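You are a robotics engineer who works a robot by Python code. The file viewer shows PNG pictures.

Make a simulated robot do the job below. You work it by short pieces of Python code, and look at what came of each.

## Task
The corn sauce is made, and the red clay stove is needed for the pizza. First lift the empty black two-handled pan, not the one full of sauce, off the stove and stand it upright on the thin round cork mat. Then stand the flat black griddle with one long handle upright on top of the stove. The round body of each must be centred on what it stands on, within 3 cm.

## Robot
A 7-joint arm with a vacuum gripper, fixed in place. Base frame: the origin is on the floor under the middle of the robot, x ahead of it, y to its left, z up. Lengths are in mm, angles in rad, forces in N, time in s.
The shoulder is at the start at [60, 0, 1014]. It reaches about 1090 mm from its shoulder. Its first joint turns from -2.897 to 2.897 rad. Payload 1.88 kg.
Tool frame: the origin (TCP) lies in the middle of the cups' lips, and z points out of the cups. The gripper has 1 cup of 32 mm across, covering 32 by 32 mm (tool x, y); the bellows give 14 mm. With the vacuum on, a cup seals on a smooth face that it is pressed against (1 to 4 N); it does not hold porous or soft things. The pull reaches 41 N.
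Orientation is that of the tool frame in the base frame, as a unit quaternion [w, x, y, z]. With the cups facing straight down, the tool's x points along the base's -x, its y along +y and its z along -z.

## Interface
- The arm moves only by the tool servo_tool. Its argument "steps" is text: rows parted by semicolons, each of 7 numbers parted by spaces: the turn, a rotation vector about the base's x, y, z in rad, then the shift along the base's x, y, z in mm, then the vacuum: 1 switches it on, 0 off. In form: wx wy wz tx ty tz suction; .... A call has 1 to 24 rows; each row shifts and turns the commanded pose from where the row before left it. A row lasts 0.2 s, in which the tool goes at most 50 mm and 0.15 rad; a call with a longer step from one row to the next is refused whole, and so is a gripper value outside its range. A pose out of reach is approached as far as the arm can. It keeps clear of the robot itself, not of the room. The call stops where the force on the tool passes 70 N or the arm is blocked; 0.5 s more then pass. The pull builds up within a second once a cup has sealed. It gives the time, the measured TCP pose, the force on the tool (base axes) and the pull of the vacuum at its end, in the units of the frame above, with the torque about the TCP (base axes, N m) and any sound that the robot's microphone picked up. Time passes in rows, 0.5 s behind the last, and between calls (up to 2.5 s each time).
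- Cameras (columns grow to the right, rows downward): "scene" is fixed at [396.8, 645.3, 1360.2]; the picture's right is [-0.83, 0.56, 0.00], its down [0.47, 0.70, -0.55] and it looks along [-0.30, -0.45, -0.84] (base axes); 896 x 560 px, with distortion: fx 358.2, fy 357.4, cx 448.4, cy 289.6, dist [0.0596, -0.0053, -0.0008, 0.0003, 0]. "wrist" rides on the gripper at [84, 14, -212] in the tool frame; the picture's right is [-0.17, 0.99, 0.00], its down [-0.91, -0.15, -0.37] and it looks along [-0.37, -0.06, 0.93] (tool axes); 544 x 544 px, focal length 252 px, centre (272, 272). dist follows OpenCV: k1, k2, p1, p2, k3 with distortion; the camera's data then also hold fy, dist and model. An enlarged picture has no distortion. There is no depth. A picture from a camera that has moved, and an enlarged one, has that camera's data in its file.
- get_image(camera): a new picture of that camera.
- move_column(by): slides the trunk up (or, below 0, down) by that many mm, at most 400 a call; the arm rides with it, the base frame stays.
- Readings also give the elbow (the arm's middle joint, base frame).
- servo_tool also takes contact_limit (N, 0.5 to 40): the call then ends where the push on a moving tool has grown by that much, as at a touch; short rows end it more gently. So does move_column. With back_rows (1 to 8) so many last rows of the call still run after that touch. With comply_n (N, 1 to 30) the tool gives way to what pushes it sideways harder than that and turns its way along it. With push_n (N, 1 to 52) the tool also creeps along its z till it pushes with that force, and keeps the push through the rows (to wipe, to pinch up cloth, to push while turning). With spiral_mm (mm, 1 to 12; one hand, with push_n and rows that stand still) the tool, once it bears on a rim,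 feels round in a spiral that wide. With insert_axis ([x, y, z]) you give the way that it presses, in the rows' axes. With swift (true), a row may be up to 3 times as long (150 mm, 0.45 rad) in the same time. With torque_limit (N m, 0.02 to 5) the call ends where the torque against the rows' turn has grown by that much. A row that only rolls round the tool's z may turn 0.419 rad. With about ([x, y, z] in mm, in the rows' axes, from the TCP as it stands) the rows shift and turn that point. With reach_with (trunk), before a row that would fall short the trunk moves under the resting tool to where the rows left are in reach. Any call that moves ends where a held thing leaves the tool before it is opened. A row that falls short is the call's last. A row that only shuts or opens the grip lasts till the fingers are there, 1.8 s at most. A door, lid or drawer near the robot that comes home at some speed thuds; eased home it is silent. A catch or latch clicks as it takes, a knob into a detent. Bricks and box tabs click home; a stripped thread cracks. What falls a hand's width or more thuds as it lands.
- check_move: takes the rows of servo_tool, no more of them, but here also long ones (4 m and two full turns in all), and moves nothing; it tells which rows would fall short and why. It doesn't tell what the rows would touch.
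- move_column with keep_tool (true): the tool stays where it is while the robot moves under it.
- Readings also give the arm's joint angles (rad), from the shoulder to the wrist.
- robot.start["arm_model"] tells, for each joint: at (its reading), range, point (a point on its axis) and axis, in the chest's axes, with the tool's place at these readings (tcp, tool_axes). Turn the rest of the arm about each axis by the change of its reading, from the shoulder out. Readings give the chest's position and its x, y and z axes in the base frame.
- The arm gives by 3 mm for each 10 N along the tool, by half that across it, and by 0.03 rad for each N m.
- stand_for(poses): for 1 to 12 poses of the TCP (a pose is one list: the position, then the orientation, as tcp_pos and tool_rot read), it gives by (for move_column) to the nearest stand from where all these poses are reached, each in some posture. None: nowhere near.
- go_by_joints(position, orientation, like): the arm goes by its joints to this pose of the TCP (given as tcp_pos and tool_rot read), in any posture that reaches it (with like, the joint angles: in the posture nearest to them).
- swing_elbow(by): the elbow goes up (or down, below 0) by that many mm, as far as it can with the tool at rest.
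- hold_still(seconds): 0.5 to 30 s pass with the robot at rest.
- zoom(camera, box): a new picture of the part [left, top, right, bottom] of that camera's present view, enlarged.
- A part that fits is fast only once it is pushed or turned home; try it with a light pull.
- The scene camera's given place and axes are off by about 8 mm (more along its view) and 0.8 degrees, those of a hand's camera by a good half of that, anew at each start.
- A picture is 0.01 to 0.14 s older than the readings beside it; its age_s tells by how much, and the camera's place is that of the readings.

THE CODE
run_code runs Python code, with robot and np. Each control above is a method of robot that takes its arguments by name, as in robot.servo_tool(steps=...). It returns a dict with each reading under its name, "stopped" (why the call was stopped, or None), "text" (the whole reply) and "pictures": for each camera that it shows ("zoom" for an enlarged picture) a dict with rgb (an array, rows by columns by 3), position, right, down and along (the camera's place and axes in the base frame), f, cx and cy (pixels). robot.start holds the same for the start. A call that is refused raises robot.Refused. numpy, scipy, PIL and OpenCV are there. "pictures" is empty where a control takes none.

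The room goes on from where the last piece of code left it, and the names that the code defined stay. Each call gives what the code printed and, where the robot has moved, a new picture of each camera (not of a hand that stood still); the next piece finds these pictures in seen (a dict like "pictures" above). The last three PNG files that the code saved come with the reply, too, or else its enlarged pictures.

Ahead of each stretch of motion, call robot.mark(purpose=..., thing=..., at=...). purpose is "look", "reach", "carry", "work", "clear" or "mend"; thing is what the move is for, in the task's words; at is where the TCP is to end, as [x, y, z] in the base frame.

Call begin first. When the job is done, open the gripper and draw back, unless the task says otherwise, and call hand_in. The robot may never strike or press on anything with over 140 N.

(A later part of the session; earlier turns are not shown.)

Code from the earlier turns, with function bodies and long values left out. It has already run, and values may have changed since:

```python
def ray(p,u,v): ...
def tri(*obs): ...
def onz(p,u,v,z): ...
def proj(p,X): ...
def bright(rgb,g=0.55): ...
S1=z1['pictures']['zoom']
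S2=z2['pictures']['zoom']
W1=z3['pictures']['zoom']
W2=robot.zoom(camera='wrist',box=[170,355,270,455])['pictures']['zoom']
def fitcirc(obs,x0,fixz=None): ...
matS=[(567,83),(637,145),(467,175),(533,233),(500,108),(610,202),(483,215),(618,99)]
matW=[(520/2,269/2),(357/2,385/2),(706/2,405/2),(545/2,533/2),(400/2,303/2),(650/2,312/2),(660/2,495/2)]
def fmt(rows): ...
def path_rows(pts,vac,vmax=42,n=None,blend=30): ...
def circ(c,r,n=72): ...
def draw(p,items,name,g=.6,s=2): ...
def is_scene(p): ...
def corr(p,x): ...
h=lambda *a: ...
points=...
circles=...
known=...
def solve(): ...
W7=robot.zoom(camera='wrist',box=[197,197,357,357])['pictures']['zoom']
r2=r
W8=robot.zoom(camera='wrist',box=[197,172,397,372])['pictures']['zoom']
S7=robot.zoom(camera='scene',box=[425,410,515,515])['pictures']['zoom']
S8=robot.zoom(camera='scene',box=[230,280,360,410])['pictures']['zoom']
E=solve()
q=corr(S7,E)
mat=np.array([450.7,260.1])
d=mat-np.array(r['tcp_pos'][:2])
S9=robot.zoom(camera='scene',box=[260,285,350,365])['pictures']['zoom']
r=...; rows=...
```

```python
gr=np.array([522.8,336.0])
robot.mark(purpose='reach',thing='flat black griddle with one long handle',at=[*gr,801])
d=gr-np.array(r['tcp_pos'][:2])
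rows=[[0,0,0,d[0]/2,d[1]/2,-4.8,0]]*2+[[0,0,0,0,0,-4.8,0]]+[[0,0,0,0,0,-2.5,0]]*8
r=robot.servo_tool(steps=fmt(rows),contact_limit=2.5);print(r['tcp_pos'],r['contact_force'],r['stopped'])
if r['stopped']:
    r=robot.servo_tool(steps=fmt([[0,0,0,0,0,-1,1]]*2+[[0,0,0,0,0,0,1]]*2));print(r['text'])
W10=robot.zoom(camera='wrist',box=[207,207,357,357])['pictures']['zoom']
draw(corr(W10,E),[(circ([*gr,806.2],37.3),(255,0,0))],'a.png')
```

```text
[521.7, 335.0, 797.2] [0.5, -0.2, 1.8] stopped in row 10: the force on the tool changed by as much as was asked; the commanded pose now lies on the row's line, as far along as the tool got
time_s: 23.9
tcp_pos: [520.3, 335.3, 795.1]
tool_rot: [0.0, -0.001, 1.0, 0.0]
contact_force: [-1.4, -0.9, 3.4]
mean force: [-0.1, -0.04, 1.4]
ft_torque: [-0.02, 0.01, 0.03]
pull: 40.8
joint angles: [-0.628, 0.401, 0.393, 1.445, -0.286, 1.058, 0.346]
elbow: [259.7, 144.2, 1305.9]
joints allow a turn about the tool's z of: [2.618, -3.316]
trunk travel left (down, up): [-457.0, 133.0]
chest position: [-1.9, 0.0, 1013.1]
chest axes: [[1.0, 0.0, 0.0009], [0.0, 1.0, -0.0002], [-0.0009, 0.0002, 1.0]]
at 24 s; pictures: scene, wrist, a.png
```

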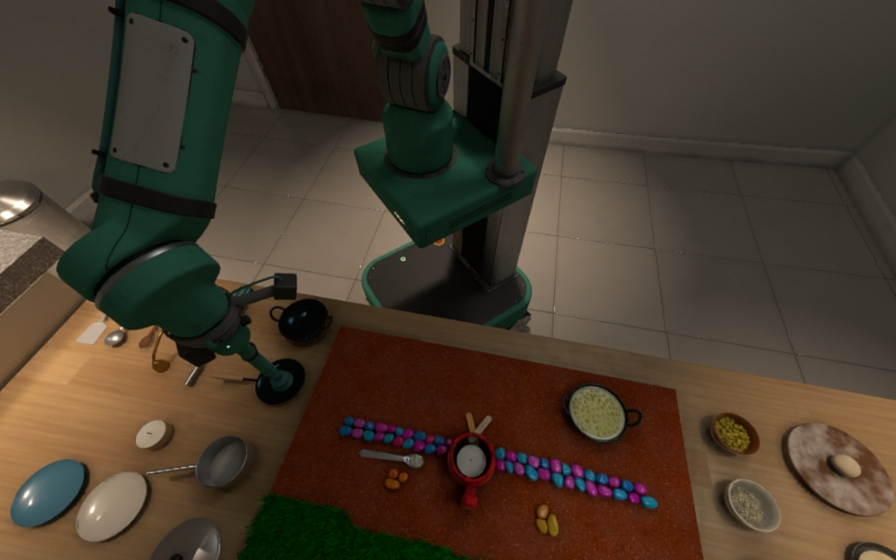

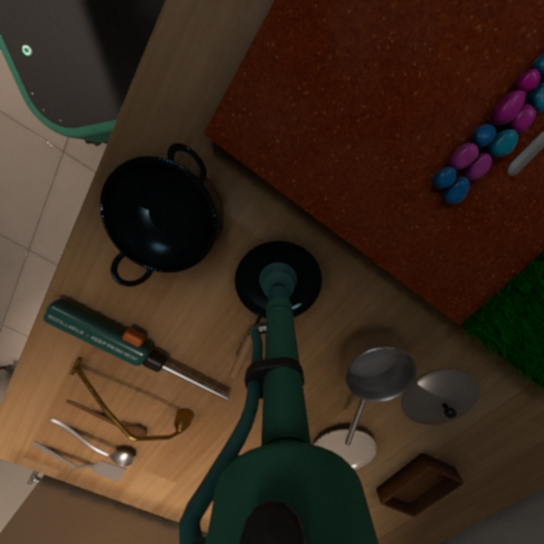

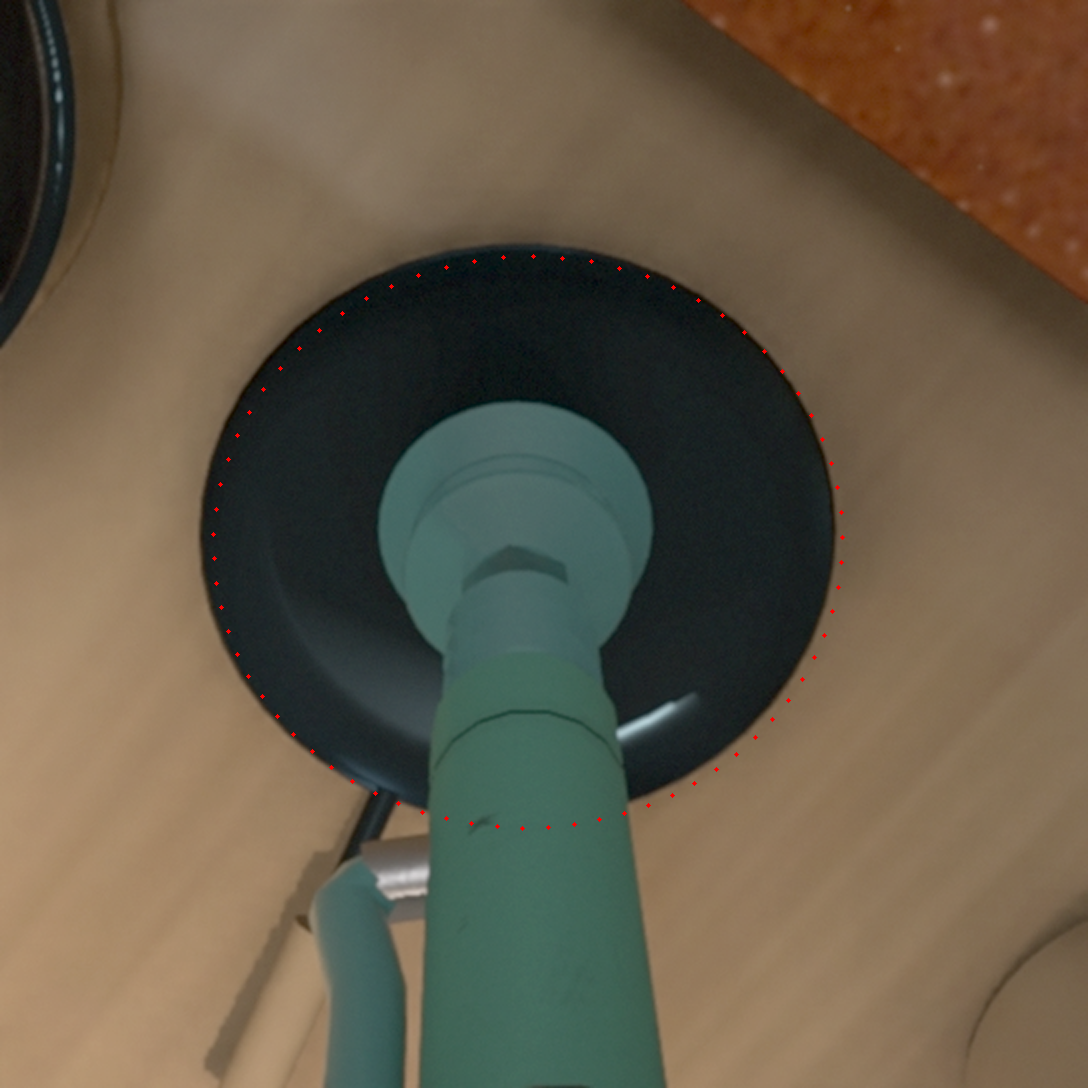

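```python
st=np.array([337.2,596.6])
robot.mark(purpose='carry',thing='flat black griddle with one long handle',at=[*st,853])
p=r['tcp_pos']
rows=path_rows([p,[p[0],p[1],880],[*st,915],[*st,880]],1,blend=45,vmax=40)
r=robot.servo_tool(steps=fmt(rows));print(r['text'])
r4=r
W11=robot.zoom(camera='wrist',box=[207,187,357,337])['pictures']['zoom']
S11=robot.zoom(camera='scene',box=[405,410,525,515])['pictures']['zoom']
t=np.array(r['tcp_pos'])
draw(corr(W11,E),[(circ(t+[0,0,8],37.3),(255,0,0))],'a.png');draw(corr(S11,E),[(circ(t+[0,0,8],37.3),(255,0,0))],'b.png',s=1)
```

```text
time_s: 27.6
tcp_pos: [338.1, 596.7, 879.0]
tool_rot: [0.001, -0.001, 1.0, 0.0]
contact_force: [0.0, -0.4, -0.8]
ft_torque: [0.03, 0.02, -0.02]
pull: 40.9
joint angles: [-1.133, 0.609, 0.222, 1.094, -0.415, 1.44, 0.721]
elbow: [179.6, 255.1, 1277.0]
joints allow a turn about the tool's z of: [2.269, -3.665]
trunk travel left (down, up): [-457.0, 133.0]
chest position: [-1.6, 0.0, 1013.0]
chest axes: [[1.0, 0.0001, 0.0006], [-0.0001, 1.0, -0.0002], [-0.0006, 0.0002, 1.0]]
at 28 s; pictures: scene, wrist, a.png, b.png
```

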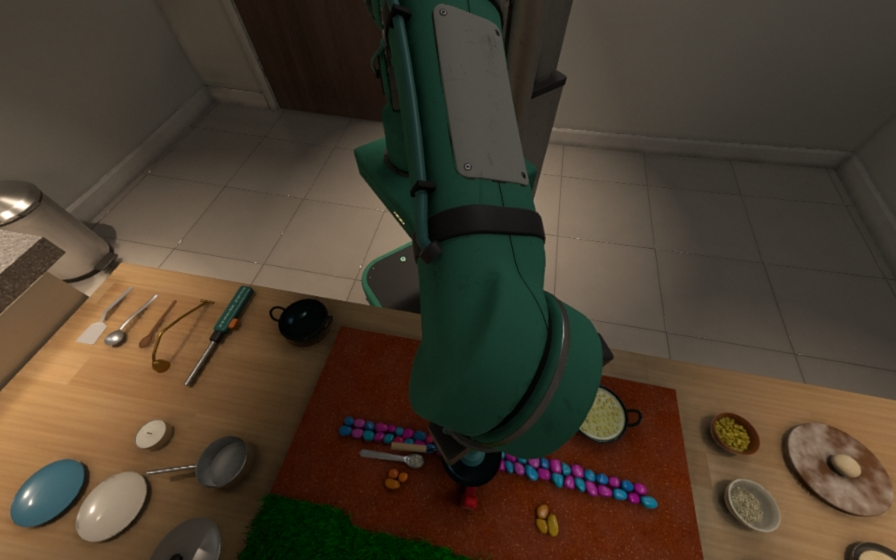

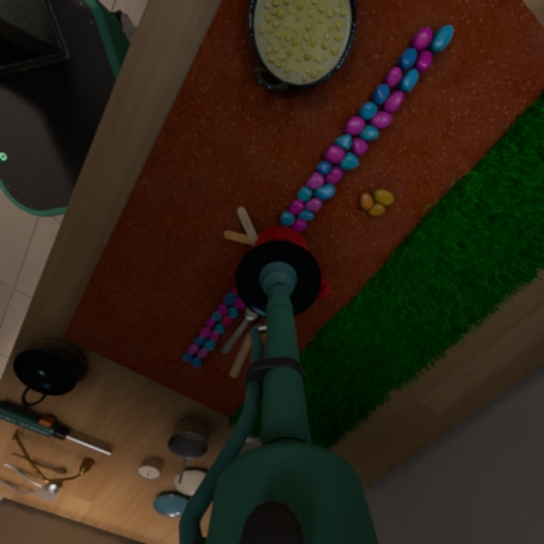

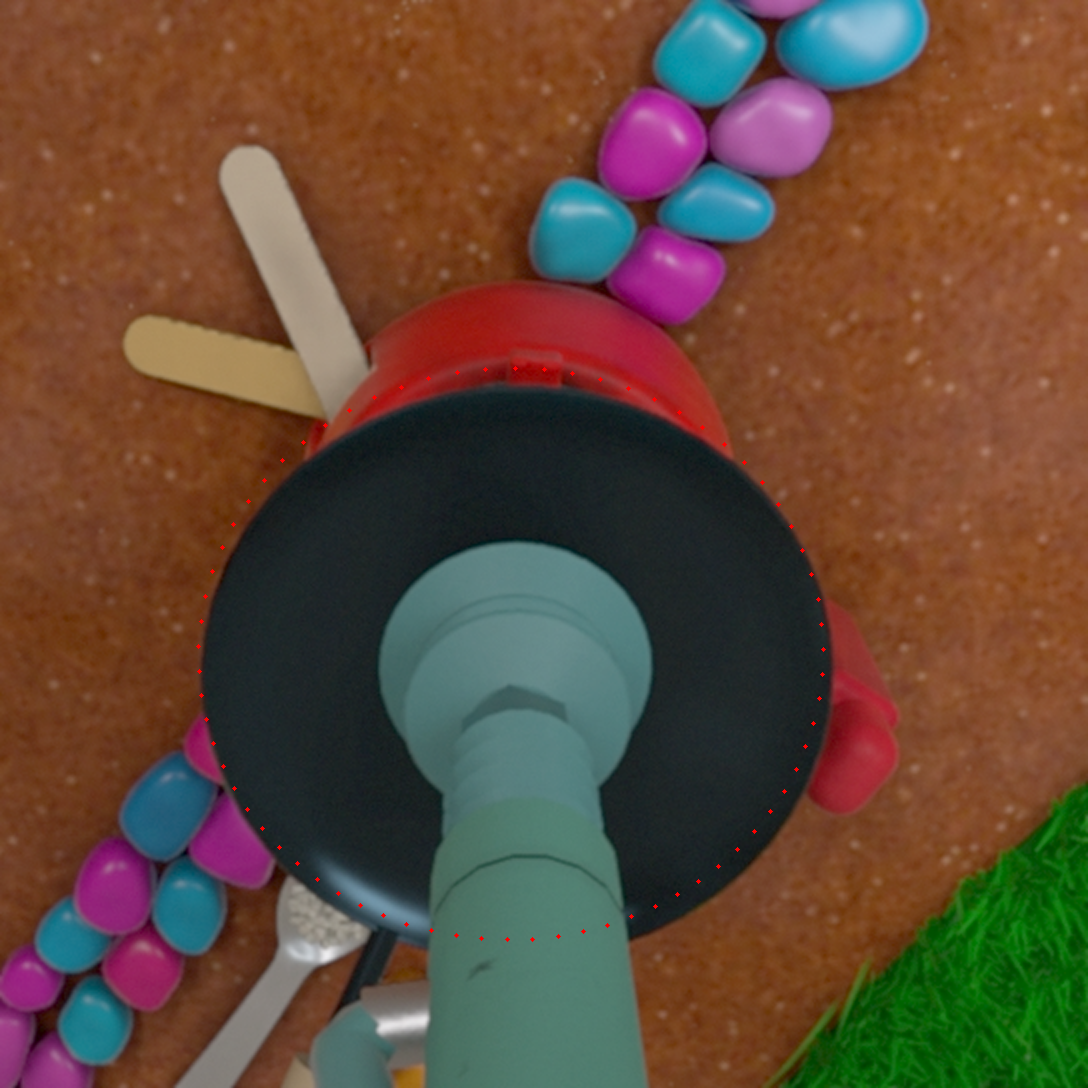

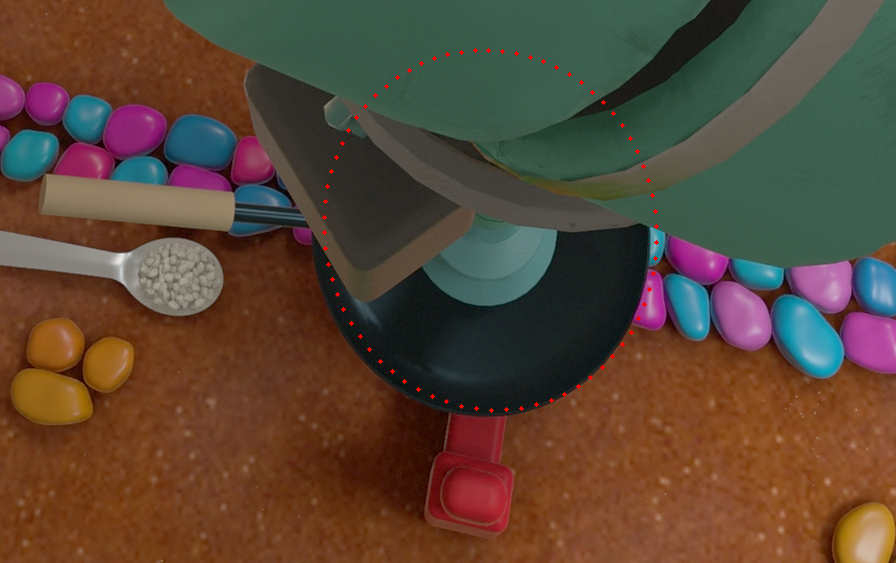

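```python
print('rest',tri((corr(W11,E),536/2,378/2),(corr(S7,E),564,205)))
st=np.array([336.2,596.5])
robot.mark(purpose='carry',thing='flat black griddle with one long handle',at=[*st,852])
d=st-np.array(r['tcp_pos'][:2])
rows=[[0,0,0,d[0]/2,d[1]/2,-4.8,1]]*2+[[0,0,0,0,0,-4.8,1]]*2+[[0,0,0,0,0,-2.2,1]]*9
r=robot.servo_tool(steps=fmt(rows),contact_limit=3);print(r['text'])
W12=robot.zoom(camera='wrist',box=[207,197,357,347])['pictures']['zoom']
S12=robot.zoom(camera='scene',box=[405,410,525,515])['pictures']['zoom']
draw(corr(W12,E),[(circ([337.8,596.7,r['tcp_pos'][2]+9],37.3),(0,255,0))],'a.png');draw(corr(S12,E),[(circ([337.8,596.7,r['tcp_pos'][2]+9],37.3),(0,255,0))],'b.png',s=1)
```

```text
rest (array([311.4, 604.5, 855.9]), [0.5, 0.5])
time_s: 29.9
tcp_pos: [335.6, 595.6, 853.1]
tool_rot: [0.0, -0.001, 1.0, 0.0]
contact_force: [-0.3, -0.5, 0.6]
ft_torque: [0.04, -0.01, 0.04]
pull: 41.0
joint angles: [-1.136, 0.614, 0.251, 1.112, -0.393, 1.379, 0.745]
elbow: [183.5, 265.3, 1275.2]
joints allow a turn about the tool's z of: [2.269, -3.665]
trunk travel left (down, up): [-457.0, 133.0]
chest position: [-1.6, 0.1, 1013.0]
chest axes: [[1.0, 0.0, 0.0006], [0.0, 1.0, -0.0003], [-0.0006, 0.0003, 1.0]]
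stopped in row 9: the force on the tool changed by as much as was asked; the commanded pose now lies on the row's line, as far along as the tool got
at 30 s; pictures: scene, wrist, a.png, b.png
```

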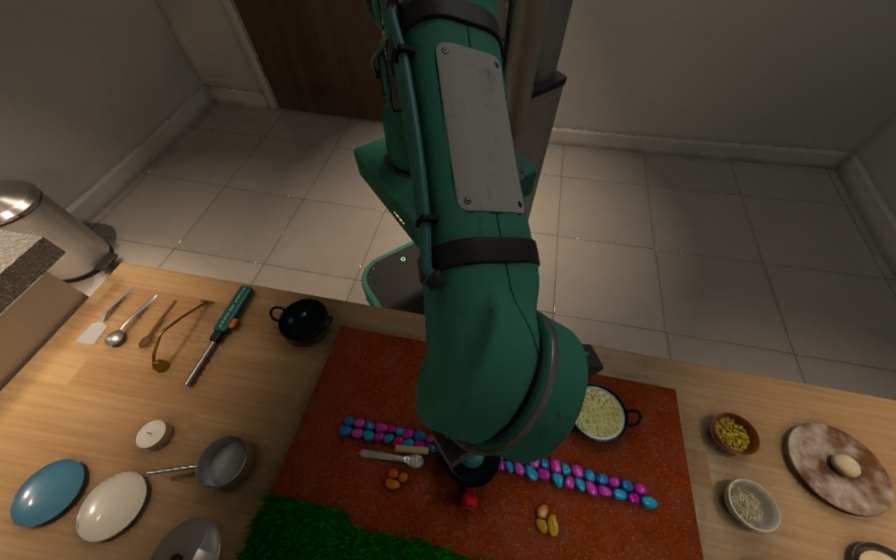

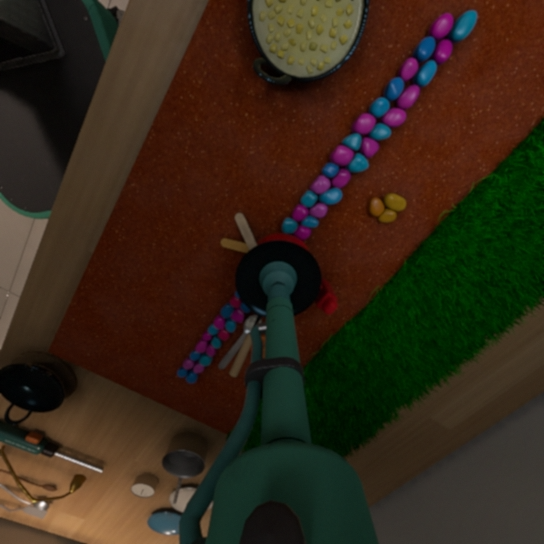

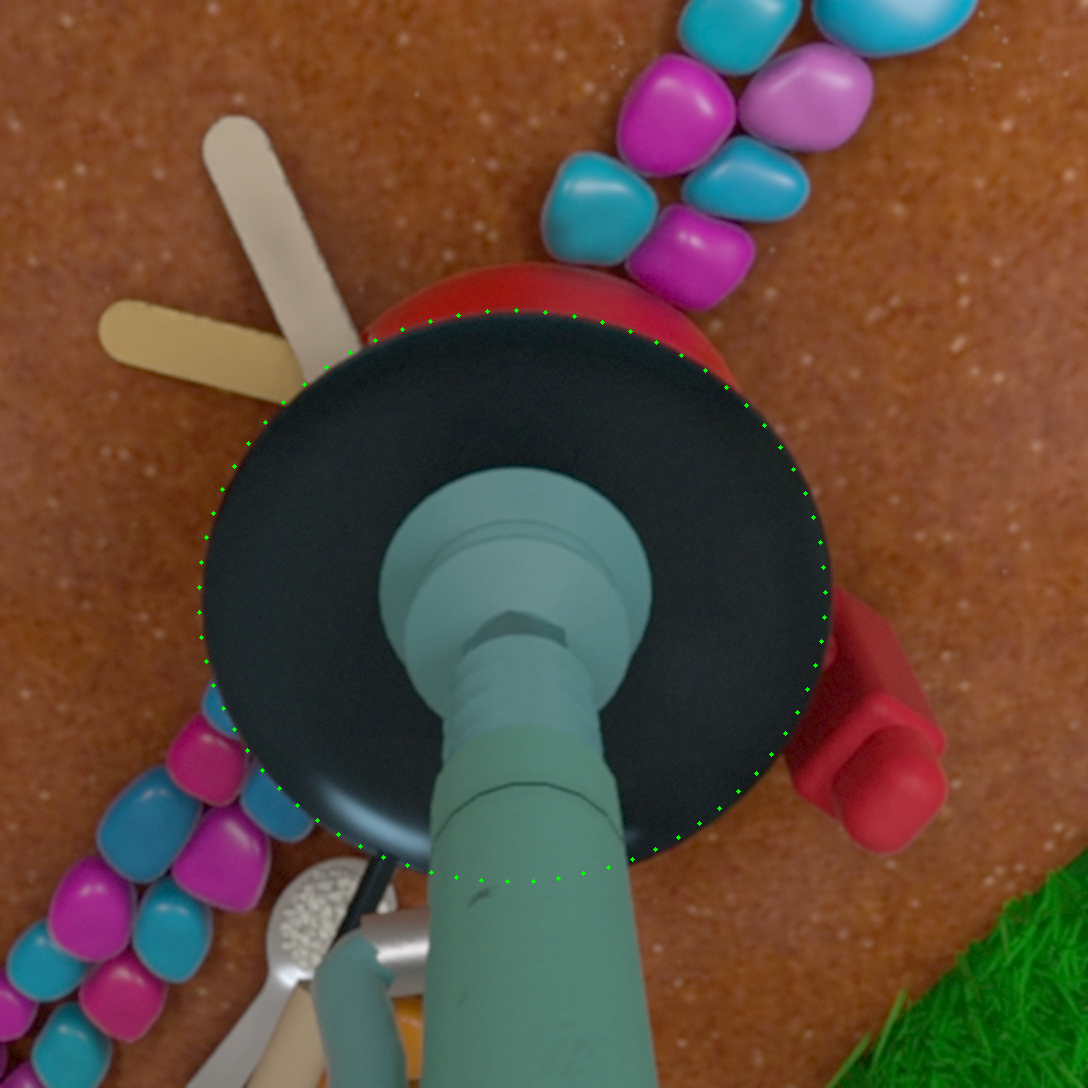

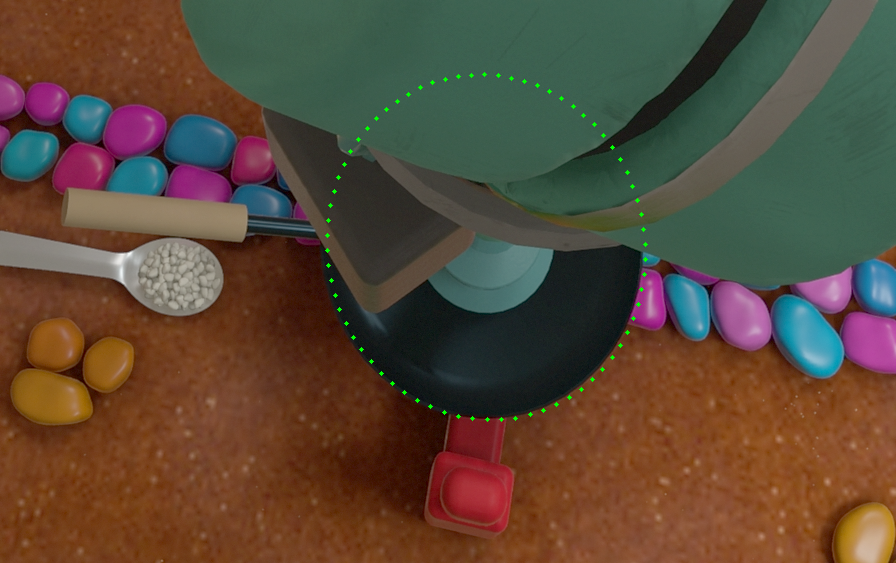

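```python
end=[265,530,975]
robot.mark(purpose='clear',thing='flat black griddle with one long handle',at=end)
r=robot.servo_tool(steps=fmt([[0,0,0,0,0,0,0]]*2));print(r['pull'],r['contact_force'])
if r['pull']<2:
    p=r['tcp_pos']
    r=robot.servo_tool(steps=fmt(path_rows([p,[p[0],p[1],910],end],0,blend=30,n=8)));print(r['text'])
W13=robot.zoom(camera='wrist',box=[260,230,400,370])['pictures']['zoom']
S13=robot.zoom(camera='scene',box=[390,405,525,515])['pictures']['zoom']
S14=robot.zoom(camera='scene',box=[260,285,350,365])['pictures']['zoom']
draw(corr(W13,E),[(circ([337.8,596.7,862],37.3),(0,255,0))],'a.png');draw(corr(S13,E),[(circ([337.8,596.7,862],37.3),(0,255,0))],'b.png',s=1)
draw(corr(S14,E),[(circ([450.6,259.9,828],41),(0,255,0)),(circ([450.6,259.9,805.8],41.4),(255,0,0))],'c.png',s=1)
```

```text
0.0 [-0.3, 0.4, 2.8]
time_s: 33.4
tcp_pos: [264.9, 528.8, 974.7]
tool_rot: [0.0, -0.001, 1.0, -0.001]
contact_force: [0.3, 0.5, -0.4]
ft_torque: [0.0, -0.01, -0.02]
pull: 0.0
joint angles: [-1.199, 0.286, 0.237, 1.342, -0.443, 1.517, 0.757]
elbow: [128.0, 178.1, 1355.7]
joints allow a turn about the tool's z of: [2.269, -3.665]
trunk travel left (down, up): [-457.0, 133.0]
chest position: [-0.6, 1.5, 1012.8]
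chest axes: [[1.0, 0.0, 0.0], [0.0, 1.0, -0.0013], [0.0, 0.0013, 1.0]]
at 33 s; pictures: scene, wrist, a.png, b.png, c.png
```

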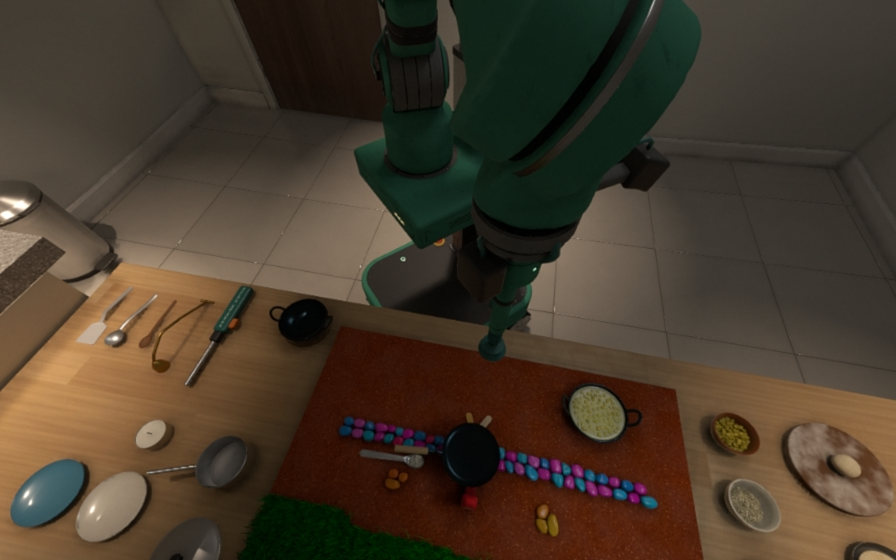

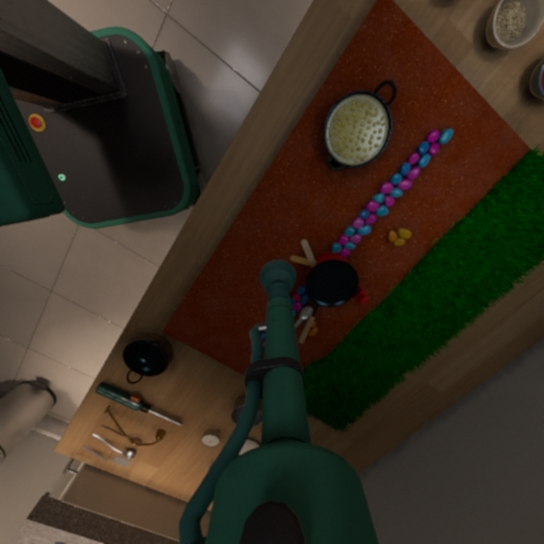

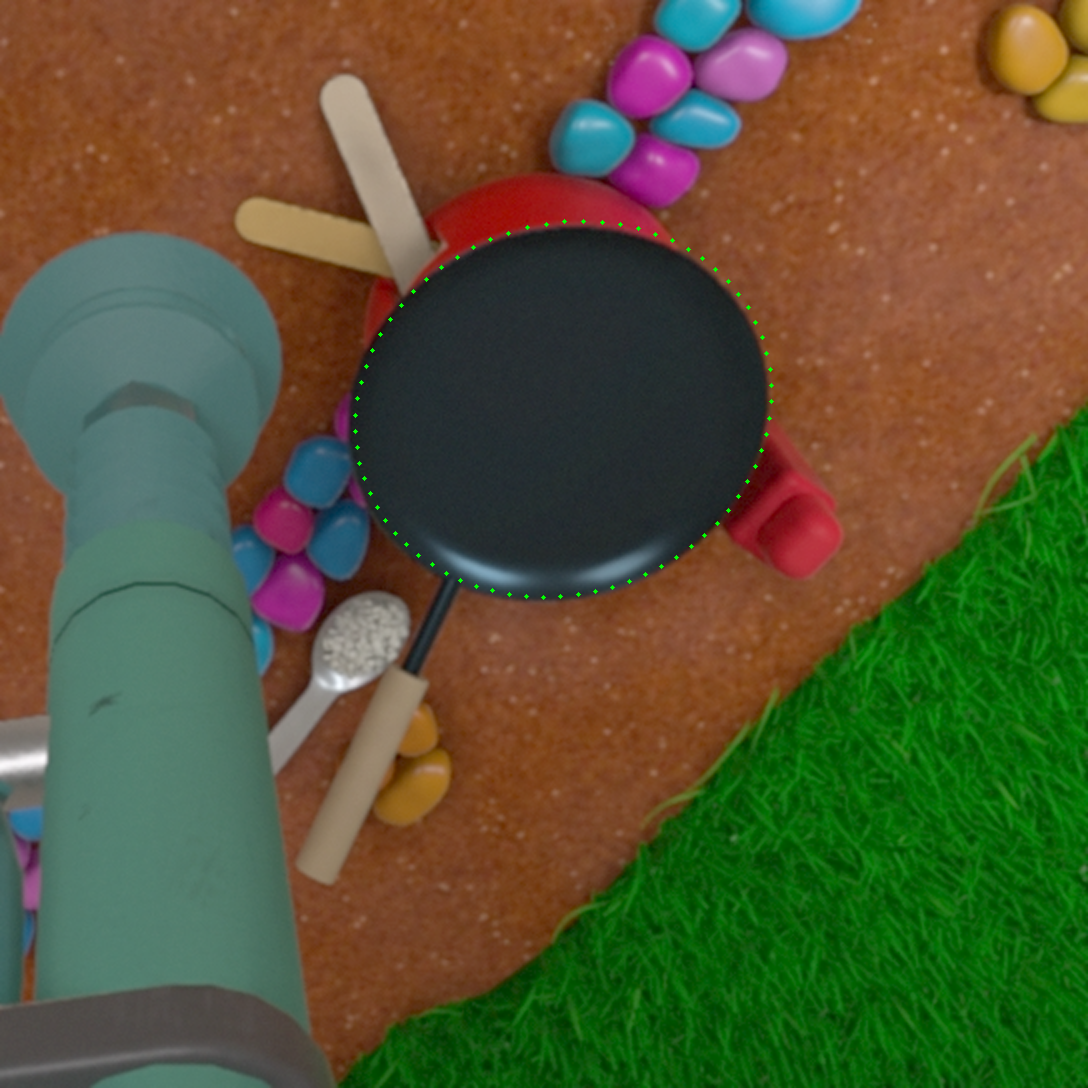

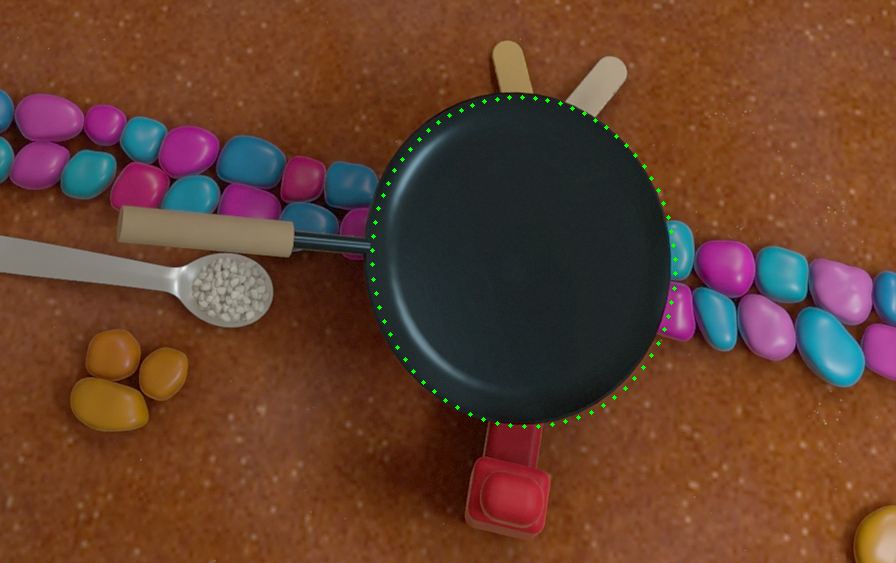

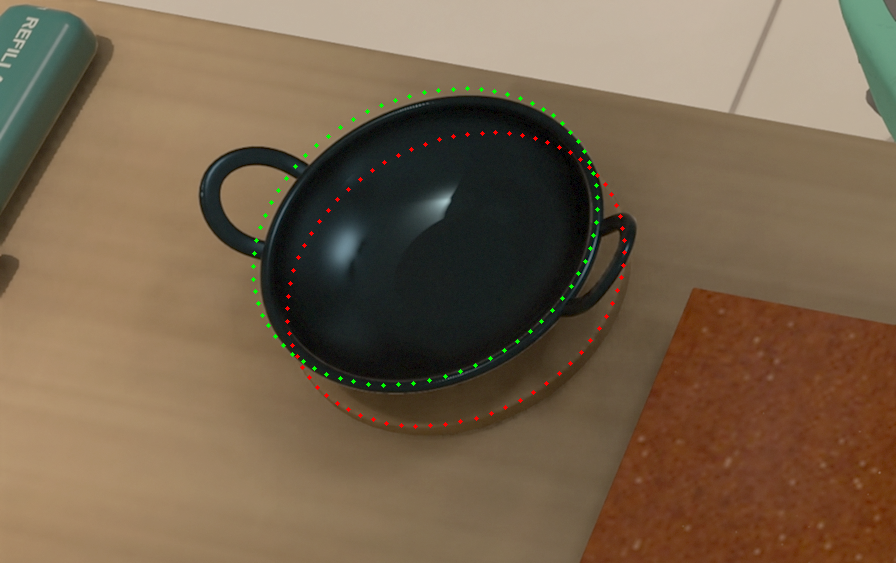

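Request:
hand_in()

```text
Handed in.
```

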